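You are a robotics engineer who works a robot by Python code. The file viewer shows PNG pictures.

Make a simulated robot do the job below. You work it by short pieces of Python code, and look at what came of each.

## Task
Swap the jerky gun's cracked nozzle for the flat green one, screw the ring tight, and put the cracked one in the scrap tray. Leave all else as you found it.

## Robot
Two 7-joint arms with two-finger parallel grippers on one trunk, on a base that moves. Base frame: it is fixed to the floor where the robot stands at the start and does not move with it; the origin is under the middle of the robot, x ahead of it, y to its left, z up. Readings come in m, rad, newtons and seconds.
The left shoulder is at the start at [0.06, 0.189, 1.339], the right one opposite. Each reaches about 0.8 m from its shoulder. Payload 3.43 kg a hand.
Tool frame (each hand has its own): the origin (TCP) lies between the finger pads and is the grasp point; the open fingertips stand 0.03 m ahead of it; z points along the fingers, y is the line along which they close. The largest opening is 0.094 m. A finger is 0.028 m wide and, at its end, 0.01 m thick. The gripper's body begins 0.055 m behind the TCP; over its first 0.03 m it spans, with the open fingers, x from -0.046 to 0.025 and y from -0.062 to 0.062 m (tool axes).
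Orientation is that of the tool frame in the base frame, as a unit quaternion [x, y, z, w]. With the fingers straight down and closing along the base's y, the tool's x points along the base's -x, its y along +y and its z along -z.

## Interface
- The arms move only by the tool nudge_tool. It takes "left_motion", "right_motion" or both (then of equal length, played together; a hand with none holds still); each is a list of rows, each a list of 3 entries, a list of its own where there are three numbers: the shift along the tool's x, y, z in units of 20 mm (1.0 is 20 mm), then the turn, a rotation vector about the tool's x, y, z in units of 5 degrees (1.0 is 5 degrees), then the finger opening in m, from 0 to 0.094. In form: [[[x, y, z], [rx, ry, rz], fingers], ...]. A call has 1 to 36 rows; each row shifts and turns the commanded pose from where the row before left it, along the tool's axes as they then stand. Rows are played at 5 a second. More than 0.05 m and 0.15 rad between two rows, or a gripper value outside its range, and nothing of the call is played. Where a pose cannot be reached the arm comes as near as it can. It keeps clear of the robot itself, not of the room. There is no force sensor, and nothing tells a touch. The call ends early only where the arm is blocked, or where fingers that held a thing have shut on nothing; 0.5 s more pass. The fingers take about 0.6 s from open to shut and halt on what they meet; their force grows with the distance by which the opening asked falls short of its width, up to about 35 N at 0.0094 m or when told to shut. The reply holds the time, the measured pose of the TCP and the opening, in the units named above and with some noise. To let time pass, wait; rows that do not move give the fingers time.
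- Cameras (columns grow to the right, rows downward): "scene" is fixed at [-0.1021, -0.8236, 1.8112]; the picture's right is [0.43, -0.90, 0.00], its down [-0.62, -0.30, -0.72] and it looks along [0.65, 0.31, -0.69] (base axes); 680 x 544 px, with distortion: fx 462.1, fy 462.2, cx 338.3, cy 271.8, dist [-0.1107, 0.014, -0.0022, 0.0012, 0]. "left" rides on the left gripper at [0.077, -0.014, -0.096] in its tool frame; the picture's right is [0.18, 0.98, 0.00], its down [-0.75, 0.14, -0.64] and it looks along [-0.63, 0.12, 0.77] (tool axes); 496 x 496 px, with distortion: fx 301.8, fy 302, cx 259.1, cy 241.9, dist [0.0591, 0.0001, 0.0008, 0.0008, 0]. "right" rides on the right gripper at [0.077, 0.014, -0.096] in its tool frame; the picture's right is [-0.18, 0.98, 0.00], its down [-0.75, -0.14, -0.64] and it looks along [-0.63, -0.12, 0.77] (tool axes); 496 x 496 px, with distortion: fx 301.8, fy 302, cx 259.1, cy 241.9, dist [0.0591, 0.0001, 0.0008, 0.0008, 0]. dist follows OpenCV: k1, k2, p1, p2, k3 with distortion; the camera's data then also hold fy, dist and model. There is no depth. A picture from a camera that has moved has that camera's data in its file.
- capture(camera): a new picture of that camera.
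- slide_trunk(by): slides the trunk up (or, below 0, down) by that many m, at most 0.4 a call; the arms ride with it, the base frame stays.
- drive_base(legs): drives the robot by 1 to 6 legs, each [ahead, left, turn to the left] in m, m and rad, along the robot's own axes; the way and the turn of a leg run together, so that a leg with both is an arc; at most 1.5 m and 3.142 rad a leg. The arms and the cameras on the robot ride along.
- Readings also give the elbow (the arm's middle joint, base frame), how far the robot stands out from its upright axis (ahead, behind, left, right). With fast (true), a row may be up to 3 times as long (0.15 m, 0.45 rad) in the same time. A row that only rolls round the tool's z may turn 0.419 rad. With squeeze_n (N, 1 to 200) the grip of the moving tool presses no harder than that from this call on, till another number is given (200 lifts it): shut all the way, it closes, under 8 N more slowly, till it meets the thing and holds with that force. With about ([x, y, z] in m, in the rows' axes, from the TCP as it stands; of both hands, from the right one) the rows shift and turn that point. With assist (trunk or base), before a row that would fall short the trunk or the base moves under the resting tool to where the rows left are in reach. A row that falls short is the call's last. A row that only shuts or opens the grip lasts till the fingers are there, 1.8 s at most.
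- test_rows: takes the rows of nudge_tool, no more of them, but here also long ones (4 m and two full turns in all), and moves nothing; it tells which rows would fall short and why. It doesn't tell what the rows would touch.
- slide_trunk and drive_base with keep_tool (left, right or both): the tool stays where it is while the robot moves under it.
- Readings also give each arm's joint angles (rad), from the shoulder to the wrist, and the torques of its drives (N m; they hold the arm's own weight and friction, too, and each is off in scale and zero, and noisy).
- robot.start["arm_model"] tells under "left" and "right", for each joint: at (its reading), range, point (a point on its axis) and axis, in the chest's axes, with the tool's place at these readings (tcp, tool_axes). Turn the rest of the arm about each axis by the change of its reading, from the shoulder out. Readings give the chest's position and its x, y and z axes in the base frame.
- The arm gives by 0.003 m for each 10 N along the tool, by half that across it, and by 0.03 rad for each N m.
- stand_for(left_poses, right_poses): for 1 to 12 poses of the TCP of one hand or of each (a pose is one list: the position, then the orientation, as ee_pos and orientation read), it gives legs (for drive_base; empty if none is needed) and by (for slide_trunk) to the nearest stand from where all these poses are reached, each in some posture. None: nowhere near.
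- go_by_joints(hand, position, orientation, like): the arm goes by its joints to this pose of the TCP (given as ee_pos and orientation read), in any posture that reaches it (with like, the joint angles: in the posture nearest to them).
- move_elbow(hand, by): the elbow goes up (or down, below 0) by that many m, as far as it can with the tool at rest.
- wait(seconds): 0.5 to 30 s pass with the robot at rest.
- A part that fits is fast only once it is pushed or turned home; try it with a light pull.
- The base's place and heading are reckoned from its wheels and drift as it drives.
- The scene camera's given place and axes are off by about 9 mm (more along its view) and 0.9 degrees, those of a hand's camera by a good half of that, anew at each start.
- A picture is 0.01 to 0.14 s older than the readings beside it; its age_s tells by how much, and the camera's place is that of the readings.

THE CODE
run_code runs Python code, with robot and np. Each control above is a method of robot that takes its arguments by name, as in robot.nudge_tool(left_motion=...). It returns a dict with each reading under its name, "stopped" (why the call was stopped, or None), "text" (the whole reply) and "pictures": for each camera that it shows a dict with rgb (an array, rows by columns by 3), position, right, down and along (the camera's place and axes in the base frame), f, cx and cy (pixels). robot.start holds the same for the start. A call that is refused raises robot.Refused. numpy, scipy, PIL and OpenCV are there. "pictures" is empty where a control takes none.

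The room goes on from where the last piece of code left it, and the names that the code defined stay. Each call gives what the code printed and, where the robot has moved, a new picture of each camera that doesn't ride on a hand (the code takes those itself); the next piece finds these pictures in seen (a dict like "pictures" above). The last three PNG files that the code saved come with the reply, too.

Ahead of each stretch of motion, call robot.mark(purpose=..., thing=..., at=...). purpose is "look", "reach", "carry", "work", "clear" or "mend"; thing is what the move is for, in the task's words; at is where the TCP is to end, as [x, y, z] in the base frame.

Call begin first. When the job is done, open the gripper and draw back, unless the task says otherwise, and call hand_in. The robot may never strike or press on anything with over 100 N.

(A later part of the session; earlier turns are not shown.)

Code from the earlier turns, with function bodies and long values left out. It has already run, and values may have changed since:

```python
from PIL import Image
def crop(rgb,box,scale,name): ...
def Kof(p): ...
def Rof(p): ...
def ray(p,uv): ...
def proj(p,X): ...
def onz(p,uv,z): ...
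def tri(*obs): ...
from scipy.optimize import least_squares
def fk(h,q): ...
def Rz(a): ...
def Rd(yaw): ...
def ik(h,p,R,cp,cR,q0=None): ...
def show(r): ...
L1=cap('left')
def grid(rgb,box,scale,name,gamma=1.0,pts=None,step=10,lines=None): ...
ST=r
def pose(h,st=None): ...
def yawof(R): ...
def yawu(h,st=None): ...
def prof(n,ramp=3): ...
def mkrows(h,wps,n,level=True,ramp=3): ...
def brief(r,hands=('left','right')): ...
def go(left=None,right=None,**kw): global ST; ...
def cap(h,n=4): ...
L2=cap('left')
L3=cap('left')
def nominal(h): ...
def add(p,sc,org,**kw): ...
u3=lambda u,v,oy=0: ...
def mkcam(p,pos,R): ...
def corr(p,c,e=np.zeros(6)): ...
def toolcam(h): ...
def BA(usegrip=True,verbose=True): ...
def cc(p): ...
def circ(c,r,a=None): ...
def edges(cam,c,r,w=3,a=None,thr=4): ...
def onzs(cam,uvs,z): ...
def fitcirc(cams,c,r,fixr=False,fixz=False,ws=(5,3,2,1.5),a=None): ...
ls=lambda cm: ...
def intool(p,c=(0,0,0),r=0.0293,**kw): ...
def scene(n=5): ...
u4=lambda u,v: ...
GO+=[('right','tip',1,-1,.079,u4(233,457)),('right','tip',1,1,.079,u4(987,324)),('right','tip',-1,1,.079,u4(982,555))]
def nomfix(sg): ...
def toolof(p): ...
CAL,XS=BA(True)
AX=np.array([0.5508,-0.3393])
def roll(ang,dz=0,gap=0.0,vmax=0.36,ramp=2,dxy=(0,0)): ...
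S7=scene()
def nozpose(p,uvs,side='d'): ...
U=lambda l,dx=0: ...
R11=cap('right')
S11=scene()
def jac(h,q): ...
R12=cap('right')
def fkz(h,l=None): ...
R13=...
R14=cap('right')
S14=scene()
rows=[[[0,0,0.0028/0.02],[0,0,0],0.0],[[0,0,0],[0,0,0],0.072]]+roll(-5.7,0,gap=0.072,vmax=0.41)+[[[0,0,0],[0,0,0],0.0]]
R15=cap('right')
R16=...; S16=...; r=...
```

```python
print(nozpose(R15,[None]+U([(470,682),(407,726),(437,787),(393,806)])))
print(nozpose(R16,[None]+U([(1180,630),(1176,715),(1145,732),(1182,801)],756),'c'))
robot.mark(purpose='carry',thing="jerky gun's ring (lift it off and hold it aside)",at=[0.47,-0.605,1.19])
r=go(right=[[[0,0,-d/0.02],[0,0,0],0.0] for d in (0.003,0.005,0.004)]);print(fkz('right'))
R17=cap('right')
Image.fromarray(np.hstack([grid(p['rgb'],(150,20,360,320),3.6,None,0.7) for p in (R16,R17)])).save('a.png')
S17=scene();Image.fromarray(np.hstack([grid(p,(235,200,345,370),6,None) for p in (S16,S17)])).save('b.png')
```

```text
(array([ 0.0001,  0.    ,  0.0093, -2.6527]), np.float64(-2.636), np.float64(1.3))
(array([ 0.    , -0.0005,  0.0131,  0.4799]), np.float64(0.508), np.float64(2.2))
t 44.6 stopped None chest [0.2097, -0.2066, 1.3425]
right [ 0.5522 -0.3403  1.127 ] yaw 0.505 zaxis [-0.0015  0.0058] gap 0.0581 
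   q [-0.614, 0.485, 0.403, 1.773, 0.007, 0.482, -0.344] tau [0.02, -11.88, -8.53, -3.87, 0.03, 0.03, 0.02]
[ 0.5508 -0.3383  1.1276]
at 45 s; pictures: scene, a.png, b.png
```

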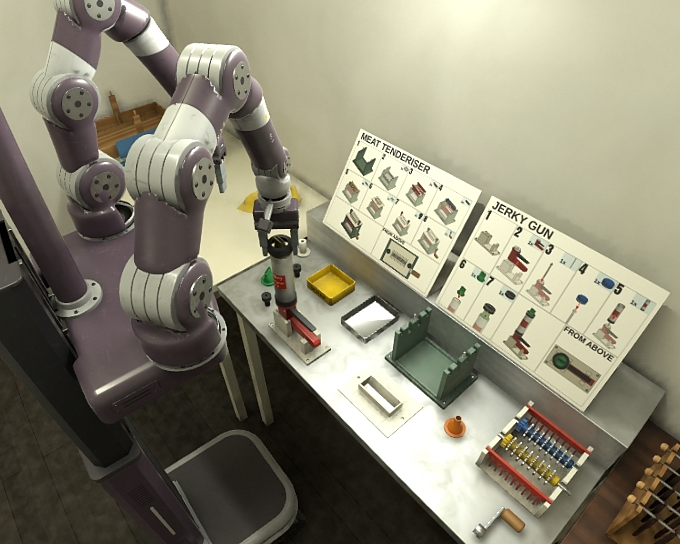

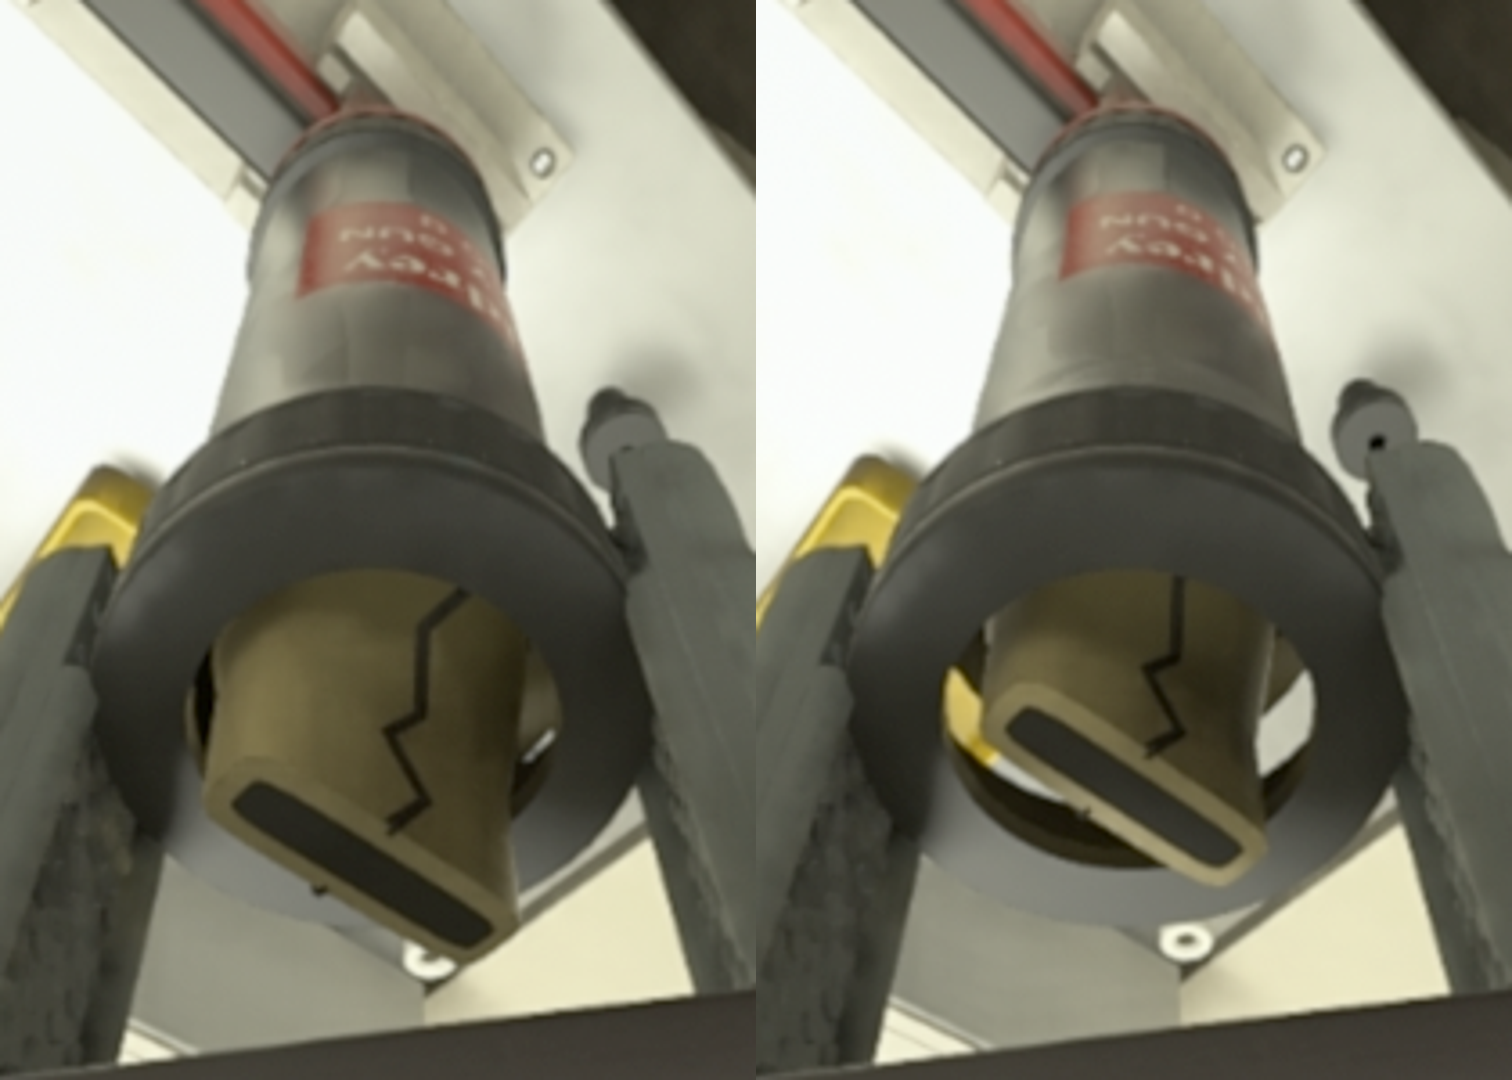

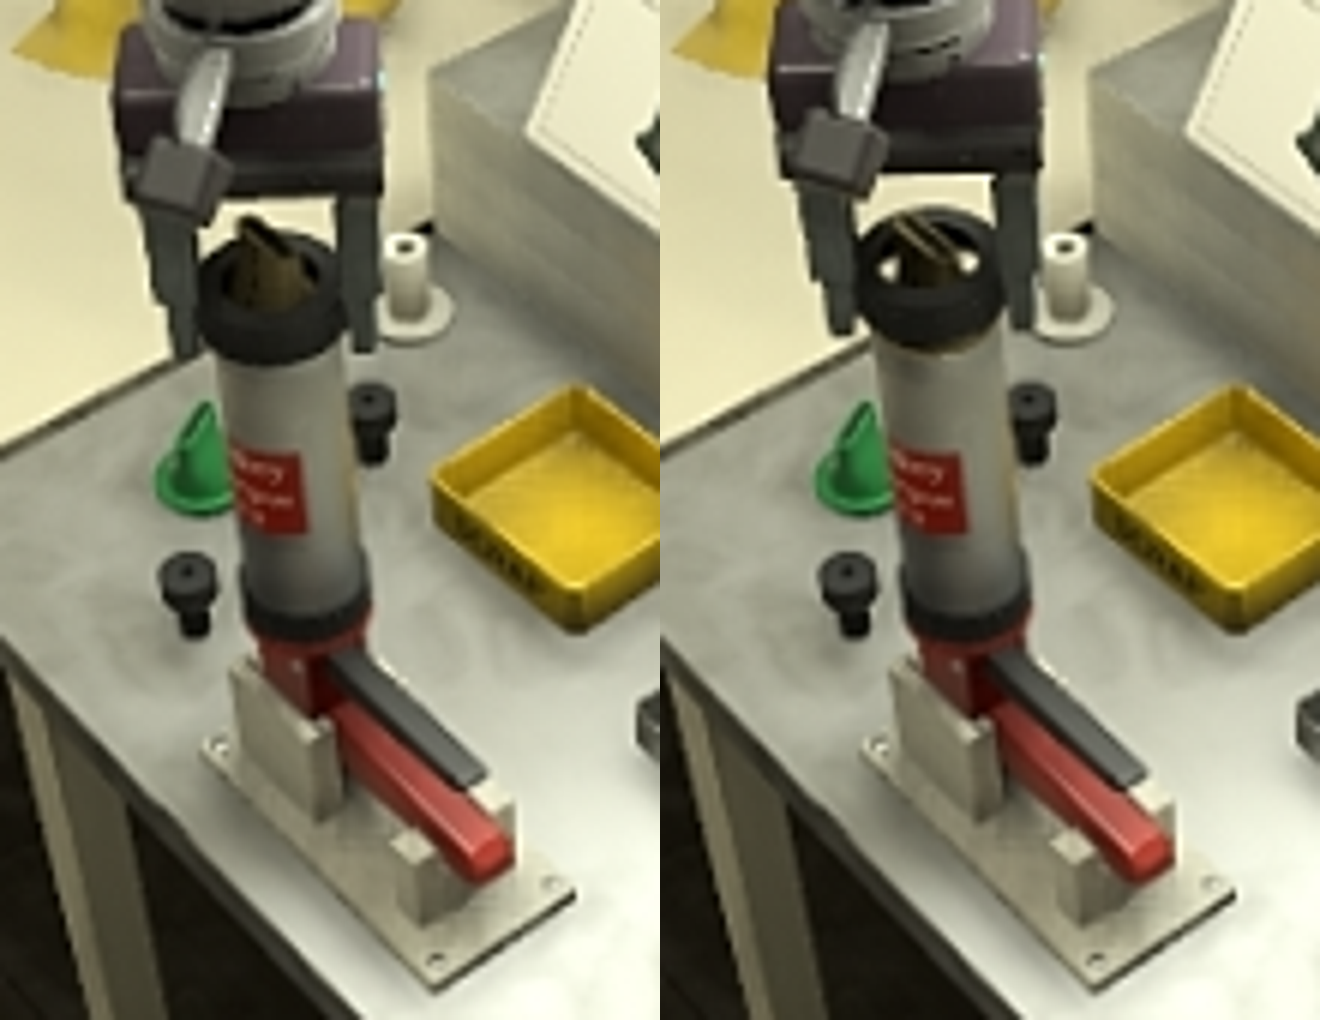

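```python
RLIFT=dict(ST)
p0,_=pose('right')
rr=mkrows('right',[((p0[0],p0[1],1.165),0.52,0),((p0[0]-0.008,p0[1]-0.04,1.19),0.75,0),((0.47,-0.605,1.19),1.85,0)],14,level=False)
rr=rr+[[[0,0,0],[0,0,0],0.0]]*1
lr=[[[0,0,0],[0,0,0],0.05]]*5+mkrows('left',[((0.556,-0.315,1.205),1.08,0.036),((*AX,1.185),1.168,0.034)],10)
print(robot.test_rows(left_motion=lr,right_motion=rr)['text'])
r=go(lr,rr)
L4=cap('left');print(fkz('left'),toolof(L4)[0].round(4))
crop(L4['rgb'],(0,0,496,350),3,'a.png')
```

```text
right max step 0.029696793133729704 0.15037019665075455
left max step 0.030905651587196426 0.11823442085818045
every row is in reach
t 48.8 stopped None chest [0.2105, -0.209, 1.3418]
left [ 0.5525 -0.3414  1.1842] yaw 1.167 zaxis [-0.0039  0.0022] gap 0.0345 
   q [-0.482, 0.326, 0.302, 1.955, 0.0, 0.56, 2.093] tau [0.07, -10.01, -7.71, -3.13, -0.01, -0.03, 0.06]
right [ 0.4687 -0.6029  1.1897] yaw 1.847 zaxis [0.0024 0.0032] gap 0.0581 
   q [0.164, 0.274, 0.377, 1.892, 0.009, 0.597, -2.463] tau [0.42, -10.52, -8.14, -4.08, 0.14, -0.1, -0.06]
[ 0.5521 -0.3389  1.1845] [ 0.5521 -0.3398  1.1838]
at 49 s; pictures: scene, a.png
```

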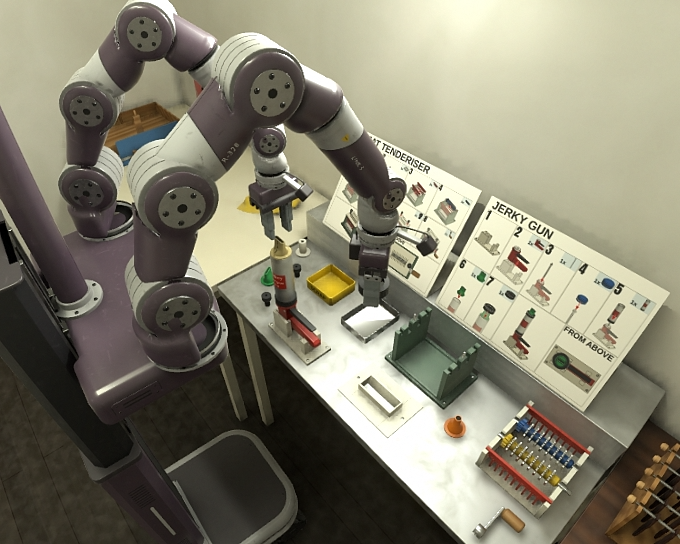

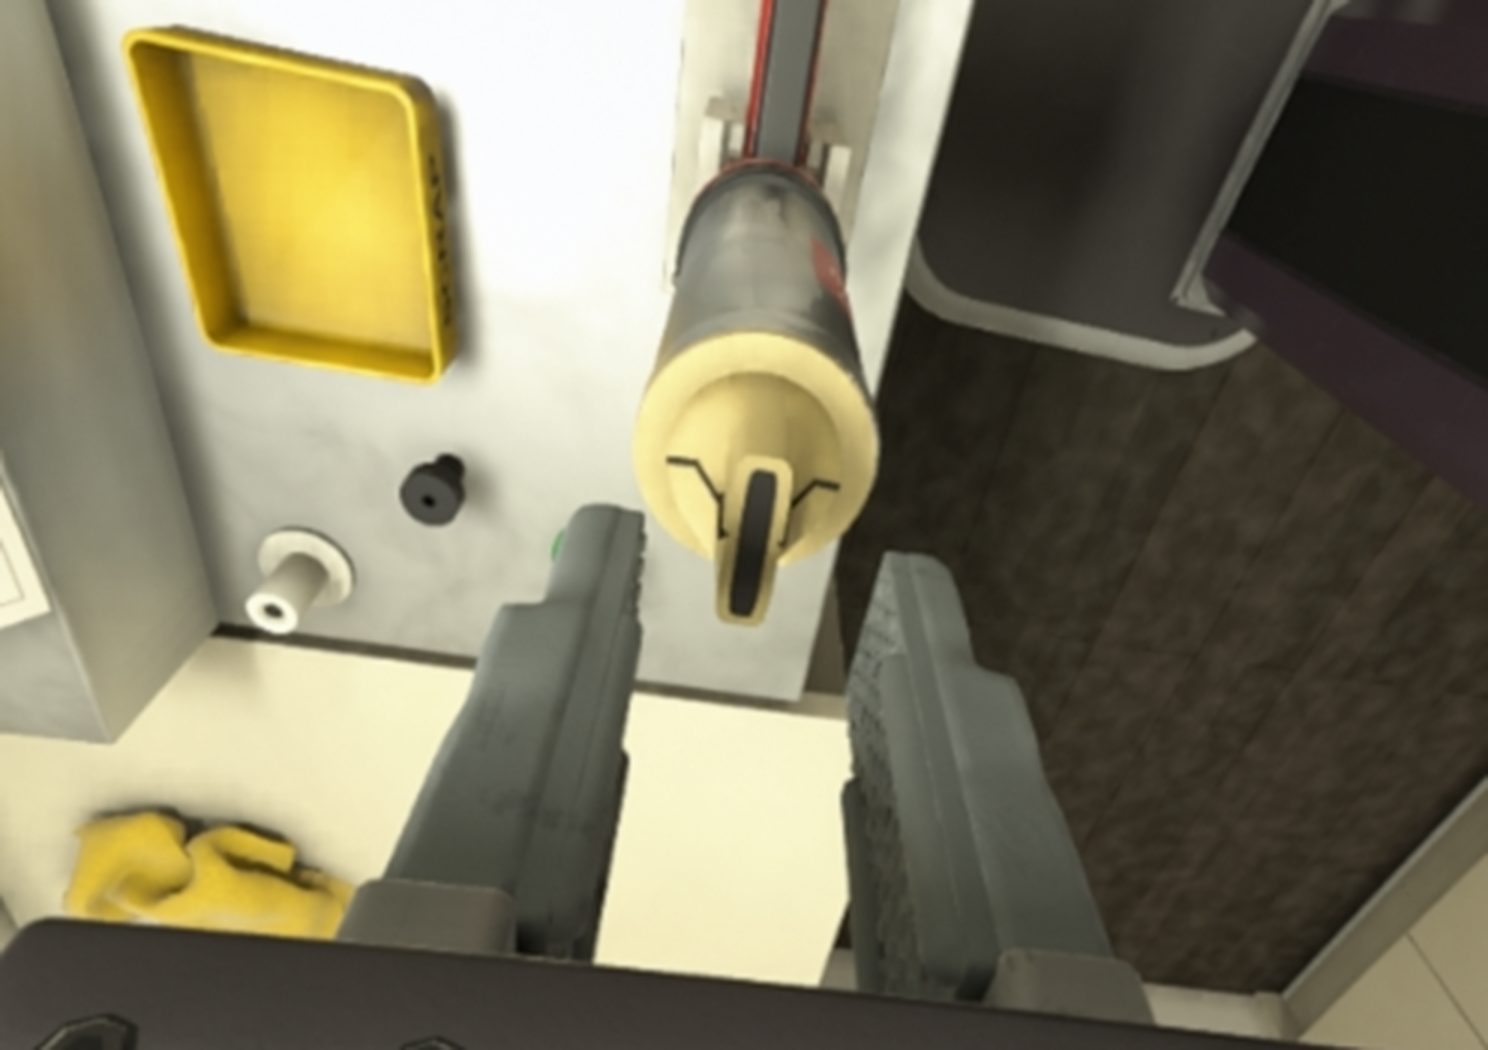

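```python
XS_old=dict(XS);CAL_old=dict(CAL)
add(L4,3,(0,0),k2=(429,500),white=(273,611),tc=(800,701))
GO+=[('left','tip',1,1,.0345,u3(889,551)),('left','tip',1,-1,.0345,u3(642,513))]
CAL,XS=BA(True)
cm=intool(L4);a,b=toolof(L4)
zt=a[2]-XS['noz'][2]
e=onzs(cm,[u3(764,470),u3(740,617)],zt);print('slot ends in tool',e.round(4),e.mean(0).round(4),np.arctan2(*(e[0]-e[1])[[1,0]]))
x,E,m=fitcirc([cm],(e.mean(0)[0],e.mean(0)[1],zt+0.033),0.024,fixz=True,ws=(8,5,3,2));print('flange',x,m)
P=np.array([XS[k] for k in('d0','d1','c0','c1')])-XS['noz'];Uv=np.array([u3(668,460),u3(696,463),u3(838,486),u3(817,483)])
s=least_squares(lambda x:(proj(cm,P@Rd(x[3])+x[:3])-Uv).ravel(),[0,0,zt,1.168]);print(s.x.round(4),s.fun.round(1))
grid(L4['rgb'],(190,90,320,220),7,'a.png',1.3,pts=E[0],lines=[proj(cm,circ(x[:3],x[3]))])
# tray corners (rim)
for n,o in dict(a=[(L4,u3(441,381)),(L2,u3(560,450)),(L3,u3(263,216))],b=[(L4,u3(210,348)),(L2,u3(500,583)),(L3,u3(152,353)),(L1,(315.5,220.5))],c=[(L4,u3(124,36)),(L2,u3(313,498)),(L1,(259.7,218))],d=[(L4,u3(412,92)),(L2,u3(354,345))]).items():
    print(n,tri(*[(cc(p),np.array(uv)) for p,uv in o]))
zg=XS['green'][2]
for p,uv in ((L2,[u3(778,415),u3(777,465)]),(L3,[u3(548,279),u3(535,341)]),(L1,[(260+979/7-.5,60+540/7-.5),(260+989/7-.5,60+648/7-.5)])):
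    e=onzs(cc(p),uv,zg);print(e.round(4),np.arctan2(*(e[1]-e[0])[[1,0]]))
x,E,m=fitcirc([cc(L1),cc(L2),cc(L3)],(*XS['green'][:2],zg-0.035),0.024);print('green flange',x,m)
S18=scene();crop(S18,(245,200,365,330),8,'b.png')
```

```text
rms 0.4121479773188279 max 2.050019492288488
L [ 0.0038 -0.0014  0.0011 -0.0041 -0.0016 -0.0082] [0.0003 0.0007 0.0014 0.0024 0.002  0.0014]
R [ 0.0012  0.0031  0.0082  0.0092 -0.0079 -0.0025] [0.0003 0.0007 0.0014 0.0025 0.002  0.0018]
grip [ 0.0139  0.0297  0.0015  0.0247  0.022   0.04   -0.0655]
[[ 0.0002  0.0007  0.0002  0.0008 -0.0018 -0.0008]
 [-0.0002 -0.0001 -0.0001 -0.0007  0.0017 -0.0004]
 [-0.0001  0.0002 -0.      0.0001 -0.0016 -0.0006]
 [-0.      0.     -0.     -0.0005 -0.0001 -0.    ]
 [ 0.     -0.      0.      0.0003 -0.0002 -0.0001]
 [-0.0002 -0.0002  0.0001  0.0013  0.      0.0004]
 [ 0.0005 -0.0008 -0.     -0.0011 -0.0014 -0.    ]
 [-0.0001  0.0001 -0.0001  0.0003 -0.0009  0.0002]]
c0 [ 0.5348 -0.3329  1.1046]
c1 [ 0.5385 -0.3374  1.1108]
c2 [ 0.5445 -0.3358  1.1174]
c3 [ 0.543  -0.3397  1.1235]
c4 [ 0.5462 -0.3357  1.1288]
d0 [ 0.5673 -0.3454  1.1061]
d1 [ 0.5609 -0.3463  1.112 ]
d2 [ 0.5577 -0.3405  1.1174]
d3 [ 0.5559 -0.3442  1.1233]
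d4 [ 0.5573 -0.3392  1.1291]
green [ 0.6798 -0.1907  0.87  ]
gs1 [ 0.577  -0.6211  0.8326]
h1 [ 0.5359 -0.2917  0.832 ]
h2 [ 0.4733 -0.4383  0.8312]
h3 [ 0.5321 -0.4636  0.8312]
k1 [ 0.5983 -0.238   0.864 ]
k2 [ 0.7393 -0.2559  0.8615]
noz [ 0.5511 -0.3389  1.1331]
orange [ 0.4554 -0.8307  0.8716]
tc [ 0.5942 -0.0607  0.8199]
white [ 0.8409 -0.22    0.8702]
wp1 [ 0.4867 -0.5741  0.8277]
wp2 [ 0.4286 -0.7133  0.8246]
wpc1 [ 0.4364 -0.5416  0.8251]
wpc2 [ 0.5458 -0.5876  0.8244]
wpc3 [ 0.4797 -0.7461  0.8254]
slot ends in tool [[ 0.0145 -0.0007  0.0507]
 [-0.0149 -0.0003  0.0507]] [-0.0002 -0.0005  0.0507] -0.014642072065805284
flange [ 0.0016 -0.0005  0.0837  0.0248] 0.167
[-0.     -0.0005  0.0528  1.2066] [-0.   0.1  0.  -0.  -0.2  0.2  0.2 -0.2]
a (array([ 0.7108, -0.3054,  0.8546]), [array([-0.4,  0.3]), array([-0.5,  0.2]), array([ 0.8, -0.5])])
b (array([ 0.7977, -0.3385,  0.8573]), [array([1.7, 0.7]), array([0.3, 0.3]), array([-0.5,  0.8]), array([-0.9,  0. ])])
c (array([ 0.7608, -0.4381,  0.8577]), [array([0.1, 0. ]), array([-0.5,  1. ]), array([ 0.1, -0.9])])
d (array([ 0.6718, -0.4042,  0.8555]), [array([-0.8,  0.3]), array([-0.1, -0.7])])
[[ 0.6672 -0.1924  0.87  ]
 [ 0.6934 -0.1888  0.87  ]] 0.1366516166402396
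[[ 0.6666 -0.1926  0.87  ]
 [ 0.6939 -0.1885  0.87  ]] 0.14854021417560428
[[ 0.6668 -0.1919  0.87  ]
 [ 0.693  -0.189   0.87  ]] 0.11339677721501858
green flange [ 0.6802 -0.1907  0.8334  0.0248] 0.304
at 49 s; pictures: a.png, b.png
```

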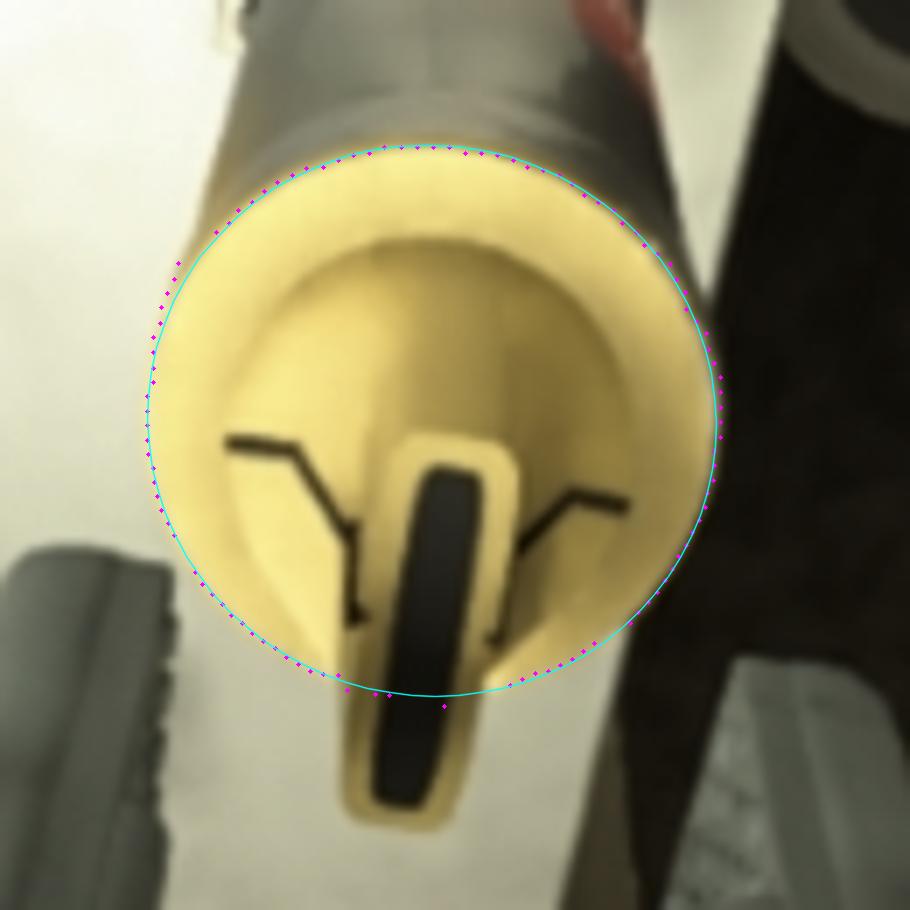

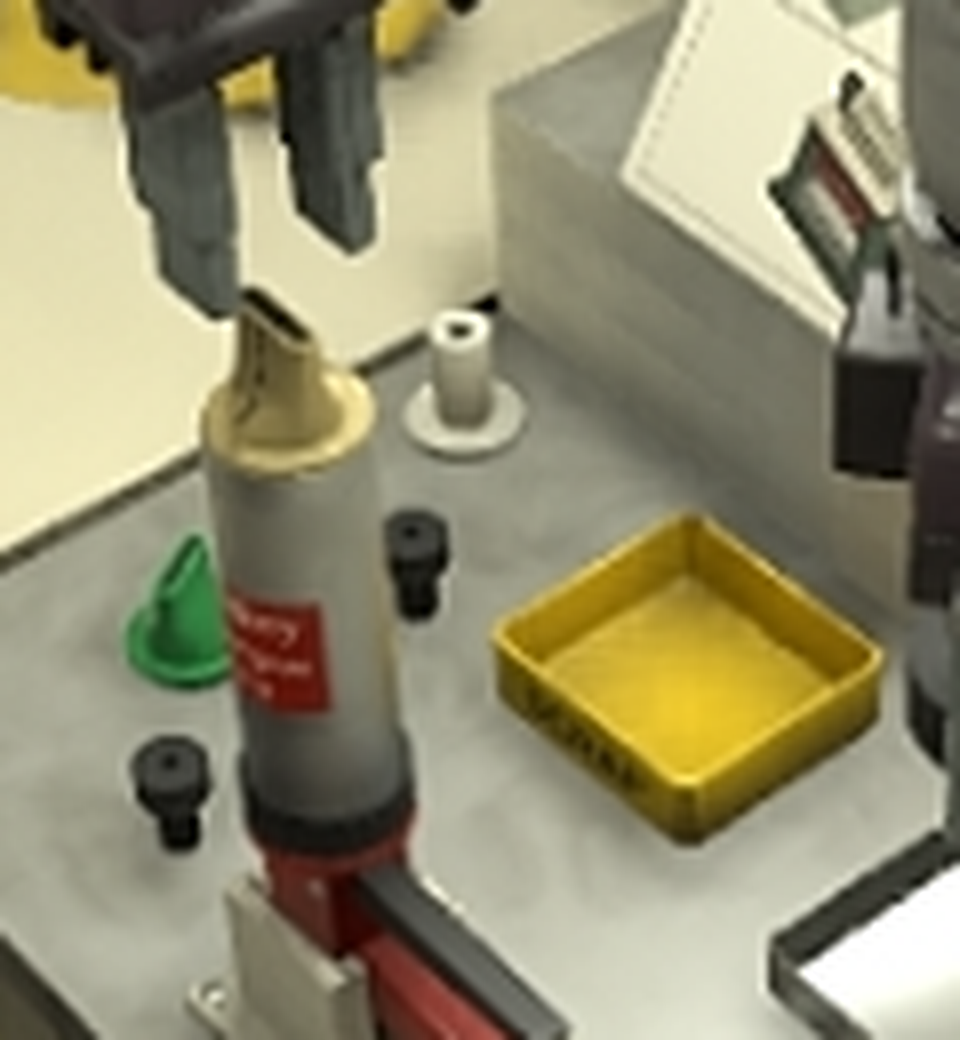

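```python
robot.mark(purpose='reach',thing='cracked nozzle',at=[0.552,-0.340,1.148])
d=np.diff(np.r_[0,prof(4,2)])
rows=[[[0,-0.0005*k/0.02,0.0365*k/0.02],[0,0,-0.012*k/np.radians(5)],g] for k,g in zip(d,(0.034,0.03,0.026,0.026))]+[[[0,0,0],[0,0,0],0.0]]
r=go(left=rows,squeeze_n=20);LGRASP=dict(ST)
L5=cap('left');print(fkz('left'),toolof(L5)[0].round(4))
if 0.004<r['left_finger_gap']<0.016:
    robot.mark(purpose='carry',thing='cracked nozzle to the scrap tray',at=[0.735,-0.371,0.888])
    r=go(left=[[[0,0,-d/0.02],[0,0,0],0.0] for d in (0.003,0.005,0.005)]);print(fkz('left'))
    L6=cap('left')
    Image.fromarray(np.hstack([grid(p['rgb'],(150,20,360,320),3.6,None,1.0) for p in (L5,L6)])).save('a.png')
    S19=scene();Image.fromarray(np.hstack([grid(p,(235,200,345,370),6,None) for p in (S18,S19)])).save('b.png')
```

```text
t 51.2 stopped None chest [0.2104, -0.209, 1.3418]
left [ 0.5519 -0.3391  1.1465] yaw 1.175 zaxis [-0.0033  0.005 ] gap 0.0108 
   q [-0.478, 0.4, 0.353, 1.936, -0.002, 0.457, 2.1] tau [-0.61, -9.13, -7.64, -2.7, 0.04, -0.03, 0.04]
[ 0.553  -0.3376  1.1473] [ 0.5527 -0.3404  1.1467]
t 52.2 stopped None chest [0.2104, -0.209, 1.3418]
left [ 0.5532 -0.3391  1.1607] yaw 1.175 zaxis [-0.005   0.0039] gap 0.0108 
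   q [-0.476, 0.37, 0.337, 1.943, 0.0, 0.494, 2.098] tau [-0.05, -10.36, -7.96, -2.78, 0.01, 0.05, 0.04]
[ 0.5537 -0.3376  1.1612]
at 52 s; pictures: scene, a.png, b.png
```

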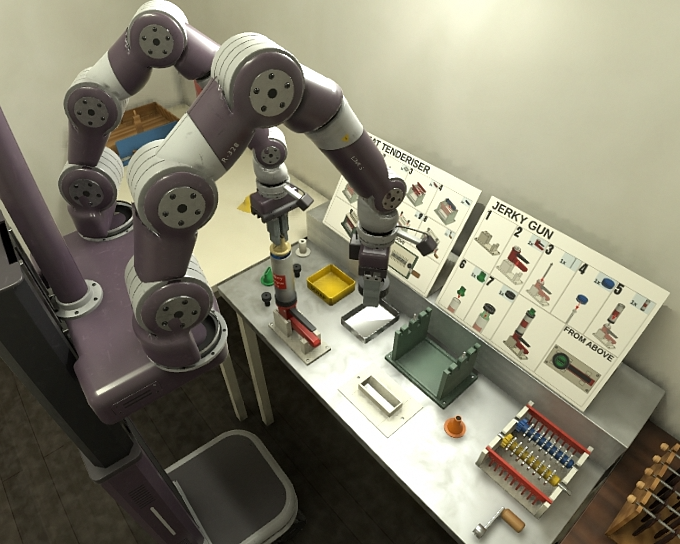

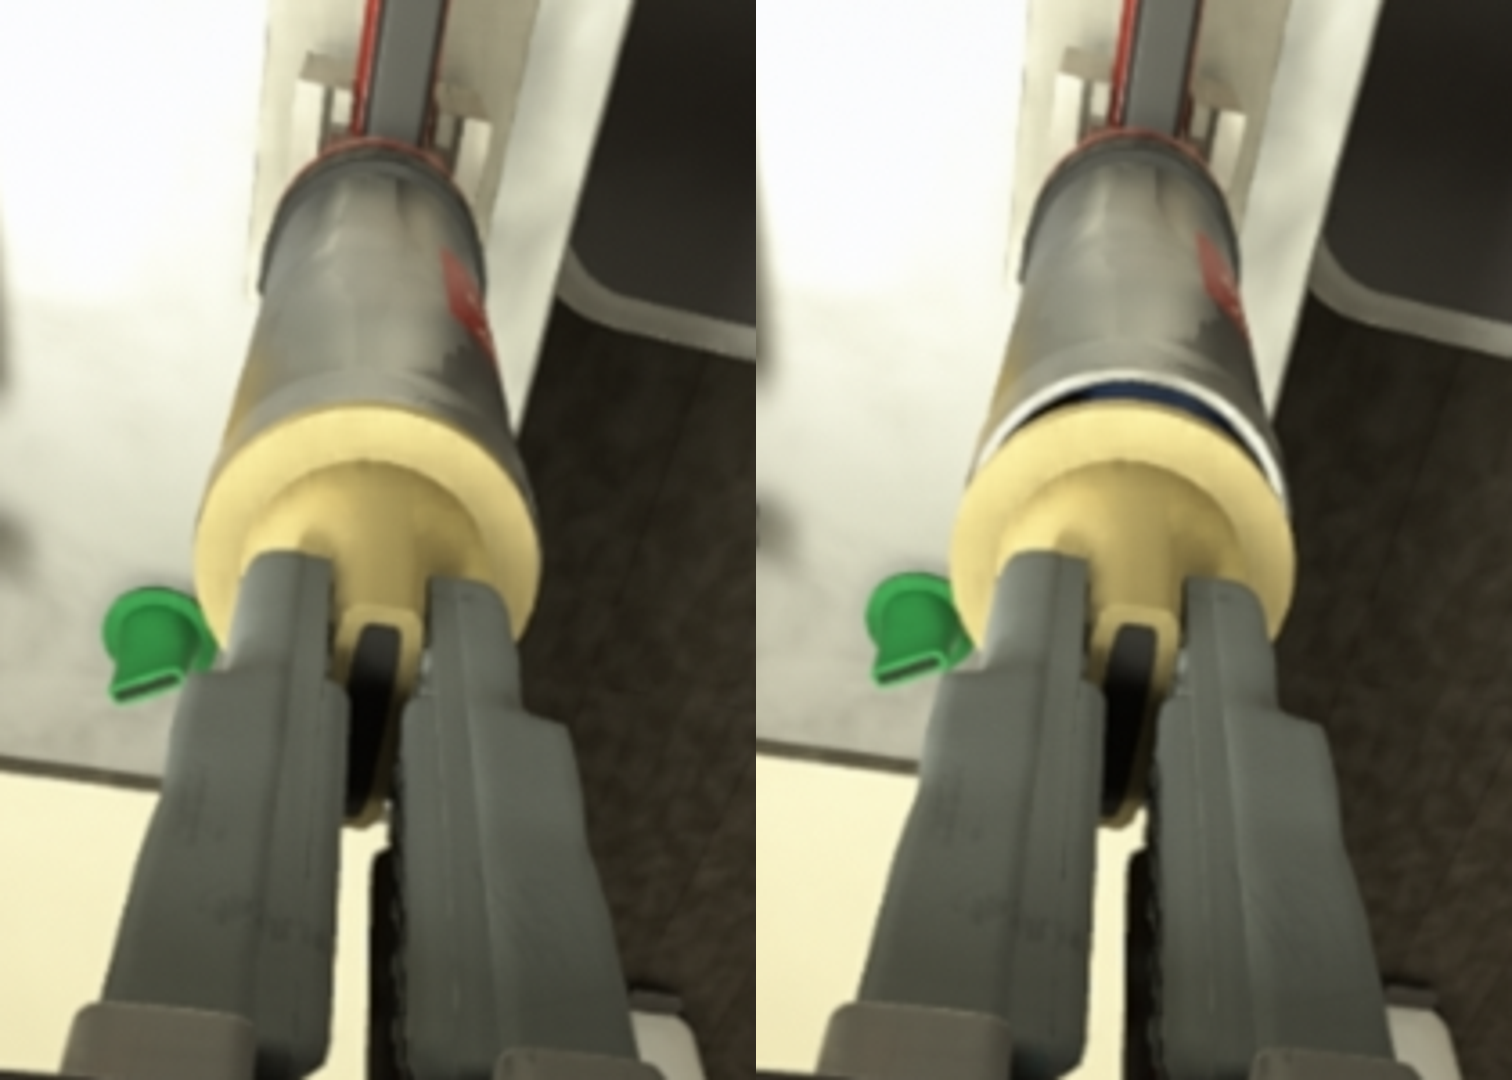

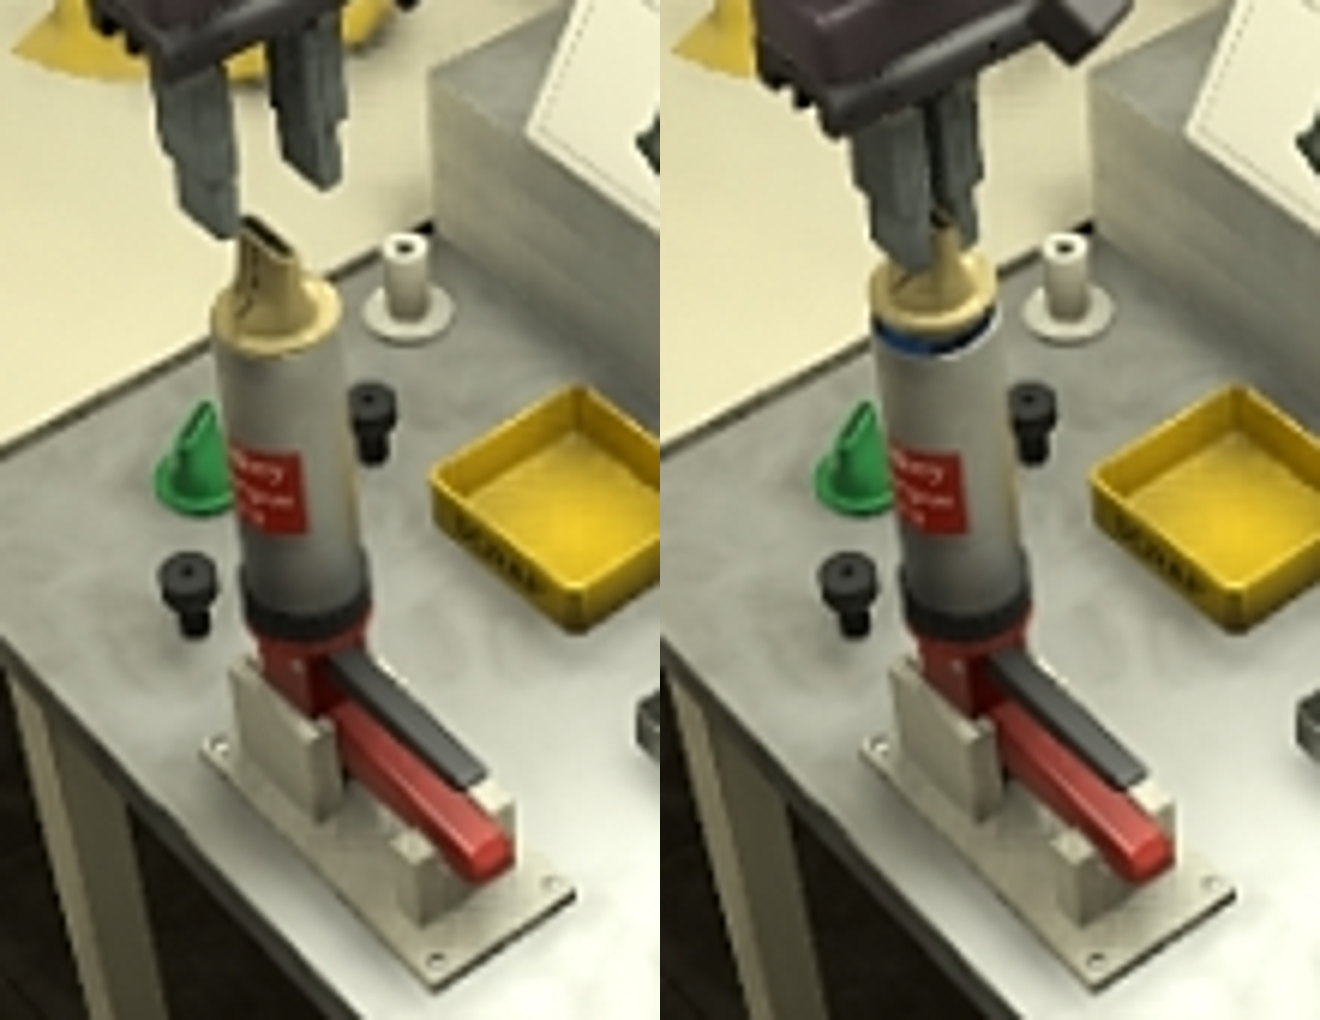

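```python
rt=tri((cc(L2),u3(707,829)),(cc(L4),u3(113,742)));rb=tri((cc(L2),u3(721,724)),(cc(L4),u3(217,622)));bc=tri((cc(L2),u3(588,788)),(cc(L3),u3(197,636)),(cc(L4),u3(50,612)))
print(rt,rb,bc)
e=onzs(cc(L1),[u3(410,360,130),u3(1040,415,130)],rt[0][2]);print(e)
t=(e[1]-e[0])[:2];t/=np.linalg.norm(t);n=np.array([t[1],-t[0]]);print('tray to ledge',(e[0][:2]-[0.731,-0.366])@n)
cp=np.array(ST['chest position']);cR=np.array(ST['chest axes']).T
def clear(wp,y):
    q,e1,e2=ik('left',wp,Rd(y),cp,cR,ST['left_joint angles']);_,_,pts=fk('left',q);pts=cp+pts@cR.T
    seg=np.linspace(pts[3],pts[5],50);bar=np.linspace([*AX,0.9],[*AX,1.10],40)
    cam=np.array(wp)+Rd(y)@[0.09,-0.014,-0.1]
    print(wp,q.round(2),round(e1,4),'forearm-barrel',np.linalg.norm(seg[:,None]-bar,axis=2).min().round(3),'cam-barrel',np.linalg.norm(cam-bar,axis=1).min().round(3))
for wp,y in [((0.68,-0.355,1.15),1.05),((0.725,-0.365,1.02),0.95),((0.731,-0.366,0.887),0.9),((0.72,-0.28,0.95),0.5),((0.68,-0.19,0.885),0.14)]:clear(wp,y)
p0,_=pose('left')
lr=mkrows('left',[((p0[0]+0.006,p0[1],1.18),1.17,0),((0.665,-0.355,1.16),1.08,0),((0.722,-0.365,1.05),0.98,0),((0.731,-0.366,0.915),0.92,0)],15)
print(robot.test_rows(left_motion=lr+[[[0,0,1.5],[0,0,0],0]])['text'])
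```

```text
(array([ 0.9085, -0.1994,  0.9326]), [array([-0. ,  0.1]), array([ 0.1, -0.1])]) (array([ 0.9161, -0.1951,  0.8183]), [array([ 0. , -0.1]), array([-0.1,  0. ])]) (array([ 0.8772, -0.2725,  0.9392]), [array([ 0.1, -0.2]), array([-0.3,  0.3]), array([ 0.1, -0.1])])
[[ 0.7184151  -0.64904219  0.9326    ]
 [ 0.86351092 -0.3016255   0.9326    ]]
tray to ledge 0.09746660100881561
(0.68, -0.355, 1.15) [-0.27  0.67  0.21  1.56 -0.    0.7   1.77] 0.0 forearm-barrel 0.286 cam-barrel 0.205
(0.725, -0.365, 1.02) [-0.23  1.09  0.19  1.26 -0.    0.6   1.62] 0.0 forearm-barrel 0.216 cam-barrel 0.172
(0.731, -0.366, 0.887) [-0.22  1.54  0.1   0.93 -0.    0.57  1.57] 0.0 forearm-barrel 0.147 cam-barrel 0.172
(0.72, -0.28, 0.95) [-0.08  1.13  0.3   1.35 -0.    0.36  1.03] 0.0 forearm-barrel 0.187 cam-barrel 0.097
(0.68, -0.19, 0.885) [ 0.08  1.19  0.44  1.44 -0.    0.07  0.51] 0.0 forearm-barrel 0.196 cam-barrel 0.13
left max step 0.036304511791355285 0.028751820649473042
every row is in reach
at 52 s; pictures: scene
```

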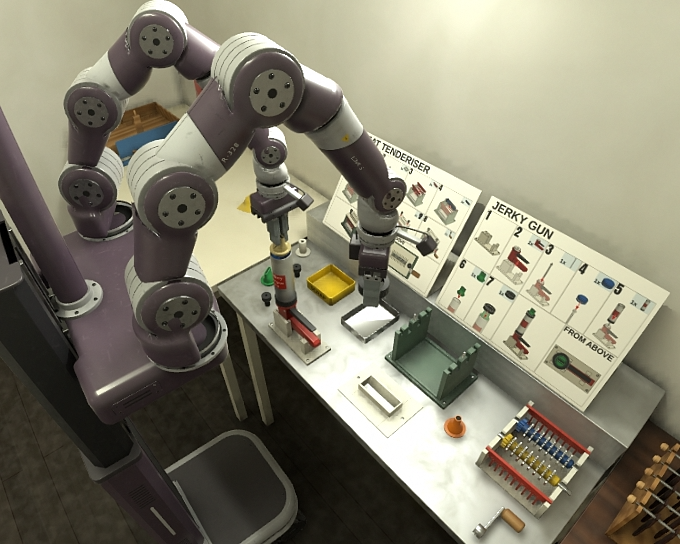

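```python
lr=mkrows('left',[((p0[0]+0.006,p0[1],1.18),1.17,0),((0.665,-0.355,1.16),1.1,0),((0.72,-0.365,1.05),1.04,0),((0.729,-0.368,0.912),1.0,0)],15)
r=go(left=lr);L7=cap('left');print(fkz('left'),toolof(L7)[0].round(4))
crop(L7['rgb'],(0,0,496,350),3,'a.png')
S20=scene();crop(S20,(245,200,385,330),7,'b.png')
```

```text
left max step 0.036606061754704655 0.022230380338630493
t 55.6 stopped None chest [0.211, -0.2095, 1.3408]
left [ 0.7298 -0.3677  0.9118] yaw 1.004 zaxis [ 0.0054 -0.0016] gap 0.0105 
   q [-0.222, 1.396, 0.211, 0.972, -0.005, 0.555, 1.677] tau [-0.29, -15.81, -9.14, -3.19, 0.03, -0.11, 0.11]
[ 0.7298 -0.3658  0.9124] [ 0.7303 -0.3676  0.9118]
at 56 s; pictures: scene, a.png, b.png
```

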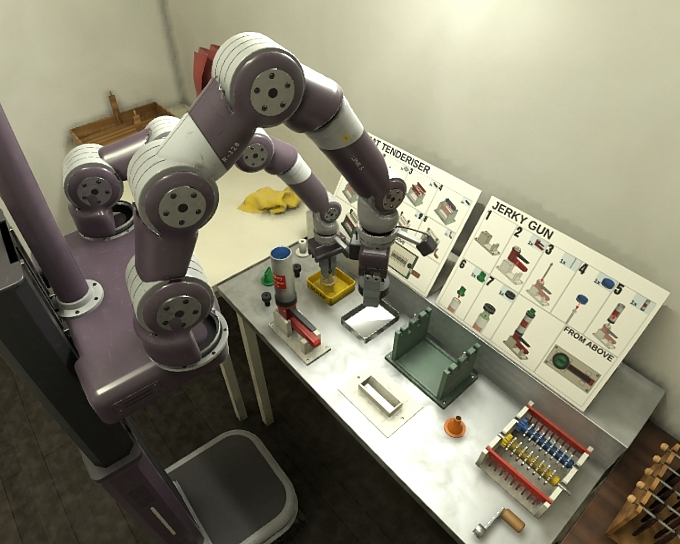

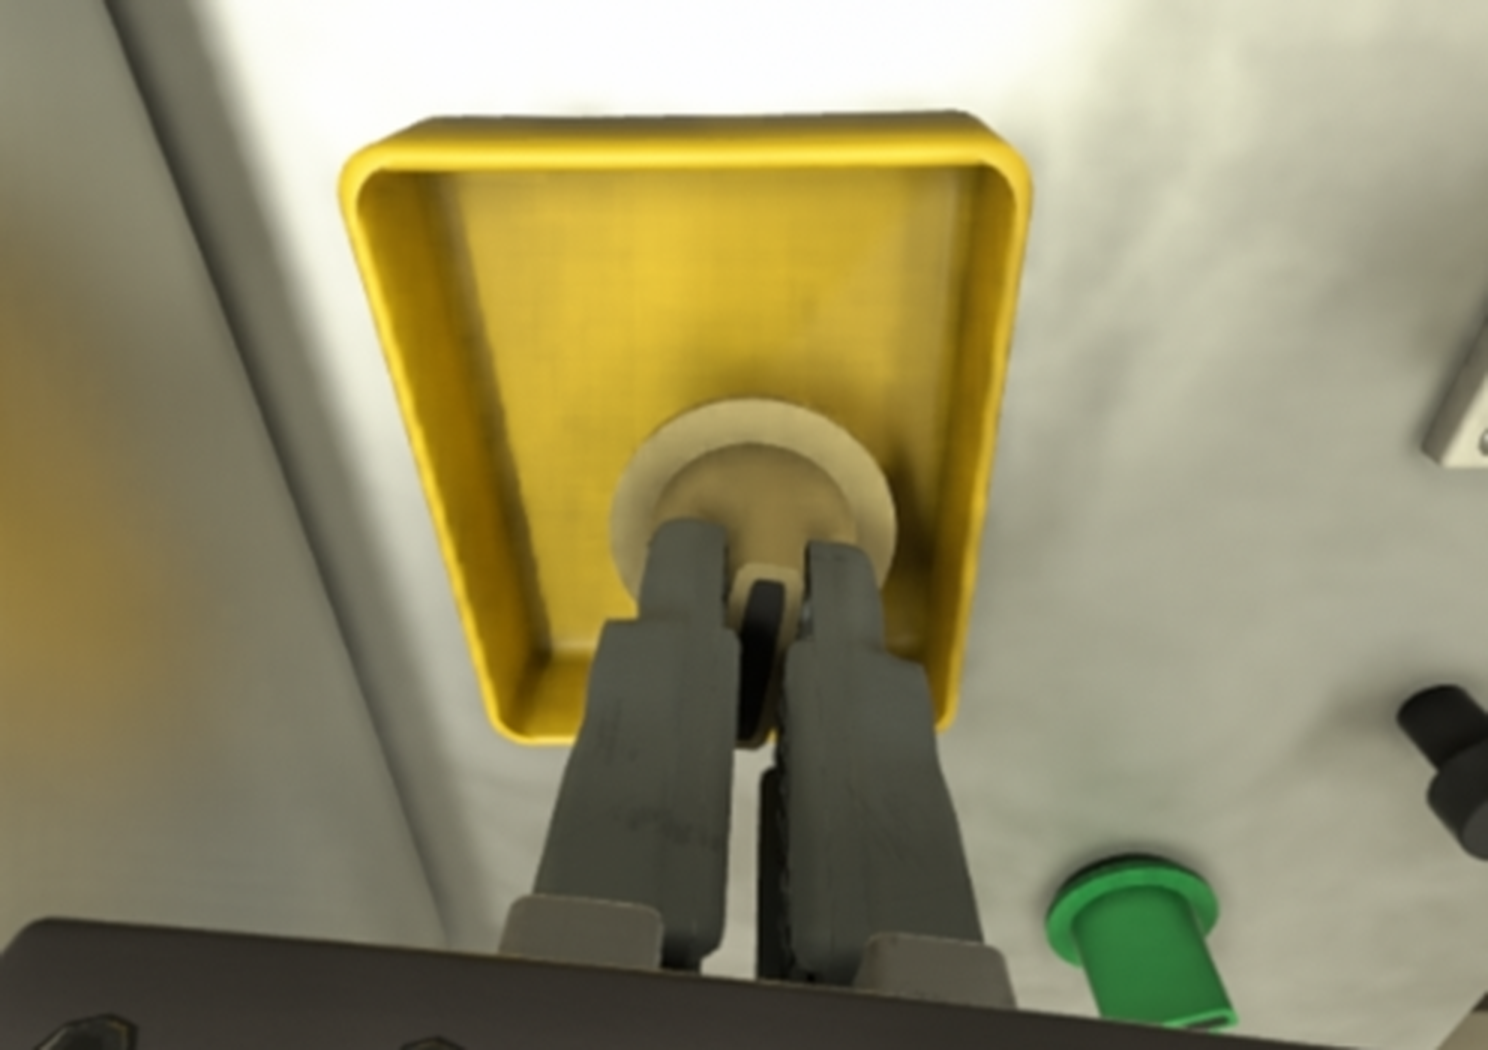

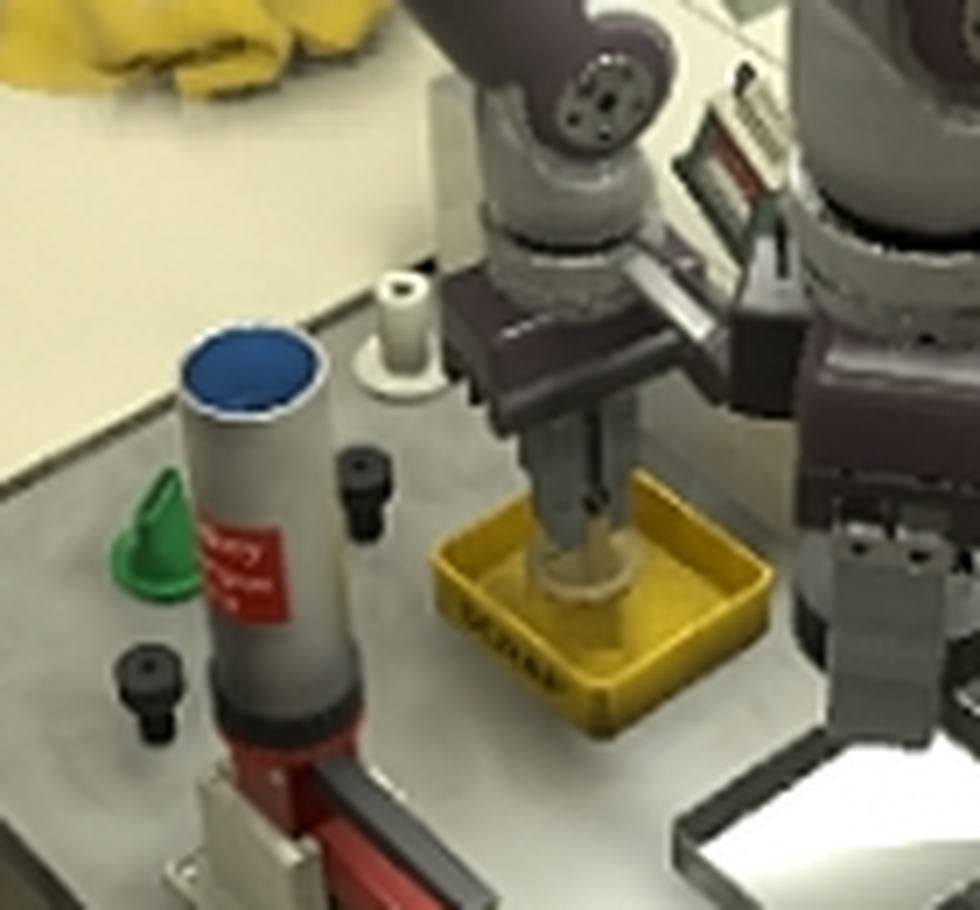

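```python
xg,E,m=fitcirc([cc(L1),cc(L2),cc(L3),cc(L7)],(0.6802,-0.1907,0.8334),0.0248,ws=(4,3,2,1.5));print('green flange',xg,m)
im1=grid(L7['rgb'],(330,270,430,350),8,None,0.7,pts=E[3],lines=[proj(cc(L7),circ(xg[:3],xg[3]))])
print('green top end',tri((cc(L7),u3(1233,1017)),(cc(L2),u3(778,412)),(cc(L3),u3(549,275))))
print('green top',tri((cc(L5),np.array([149.5+149/3.6,19.5+687/3.6])),(cc(L2),u3(777.5,440)),(cc(L3),u3(541,310))))
cm=intool(L7)
xc,E,m=fitcirc([cm],(0,0,0.051),0.0248,fixr=True,ws=(4,3,2,1.5),a=np.linspace(-2.0,2.0,80));print('cracked flange in tool',xc,m)
print(onzs(cm,[u3(768,581),u3(748,738)],0.015).mean(0))
im2=grid(L7['rgb'],(200,120,300,200),8,None,0.7,pts=E[0],lines=[proj(cm,circ(xc[:3],xc[3]))])
Image.fromarray(np.hstack([im1,im2])).save('a.png')
print('tray floor corner',tri((cc(L7),u3(551,655)),(cc(L4),u3(241,324)),(cc(L1),u3(936,250,130))))
```

```text
green flange [ 0.6799 -0.1908  0.8344  0.0247] 0.321
green top end (array([ 0.6666, -0.1928,  0.8659]), [array([-0. ,  0.1]), array([-0.2, -0.4]), array([0.1, 0.5])])
green top (array([ 0.6823, -0.1908,  0.8641]), [array([0. , 0.1]), array([-0.3, -0.1]), array([0.3, 0.3])])
cracked flange in tool [ 0.0023 -0.0005  0.0477  0.0248] 0.096
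[0.0001122  0.00096275 0.015     ]
tray floor corner (array([ 0.7986, -0.3407,  0.8257]), [array([-2.2,  2.5]), array([ 0.3, -0.3]), array([-0.4, -0.8])])
at 56 s; pictures: a.png
```

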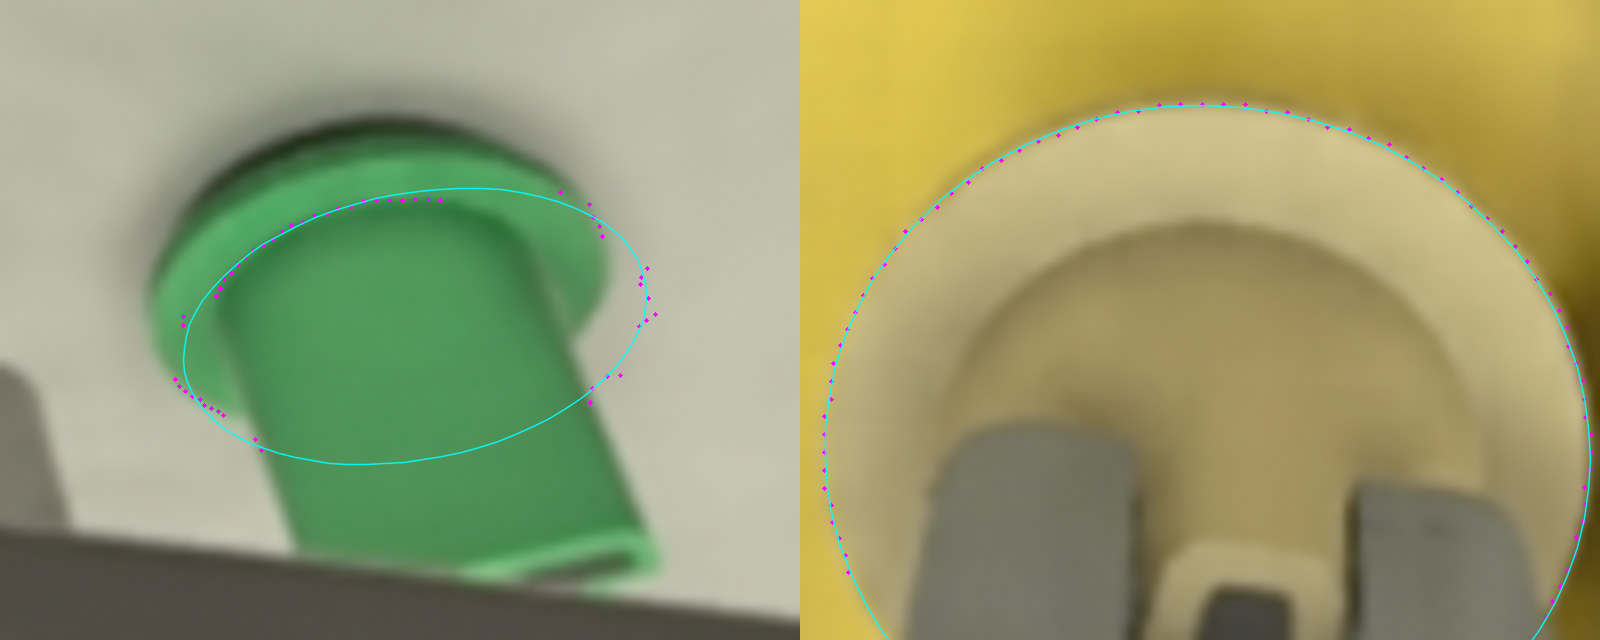

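```python
add(L7,8,(330,270),gend=(640,553));add(L2,3,(0,0),gend=(778,415));add(L3,3,(0,0),gend=(548,278))
add(L5,3.6,(150,20),green=(149,687))
CAL,XS=BA(True,False);print(CAL,[ (k,XS[k].round(4)) for k in('green','gend','k1','k2','noz','tc','h1')])
xg,E,m=fitcirc([cc(L1),cc(L2),cc(L3),cc(L7)],(0.6825,-0.1907,0.830),0.0248,ws=(3,2,1.5));print('green flange',xg,m)
im1=grid(L7['rgb'],(330,270,430,350),8,'a.png',0.7,pts=E[3],lines=[proj(cc(L7),circ(xg[:3],xg[3])),proj(cc(L7),circ(xg[:3]-[0,0,0.009],0.022))])
xc,E,m=fitcirc([intool(L7)],(0,0,0.051),0.0248,fixr=True,ws=(4,3,2,1.5),a=np.linspace(-2.0,2.0,80));print('cracked flange in tool',xc,m)
```

```text
{'left': array([ 0.00375905, -0.00146597,  0.00156562, -0.00416143, -0.00143666, -0.00829018]), 'right': array([ 0.00123679,  0.00308669,  0.00862439,  0.00901358, -0.00778034, -0.0026797 ])} [('green', array([ 0.6813, -0.1906,  0.8661])), ('gend', array([ 0.6679, -0.1927,  0.8658])), ('k1', array([ 0.5987, -0.2381,  0.8621])), ('k2', array([ 0.7399, -0.2559,  0.8601])), ('noz', array([ 0.551 , -0.3391,  1.1329])), ('tc', array([ 0.5946, -0.0603,  0.818 ])), ('h1', array([ 0.5358, -0.292 ,  0.8315]))]
green flange [ 0.6819 -0.1905  0.8289  0.025 ] 0.323
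cracked flange in tool [ 0.0021 -0.0005  0.0481  0.0248] 0.094
at 56 s; pictures: a.png
```

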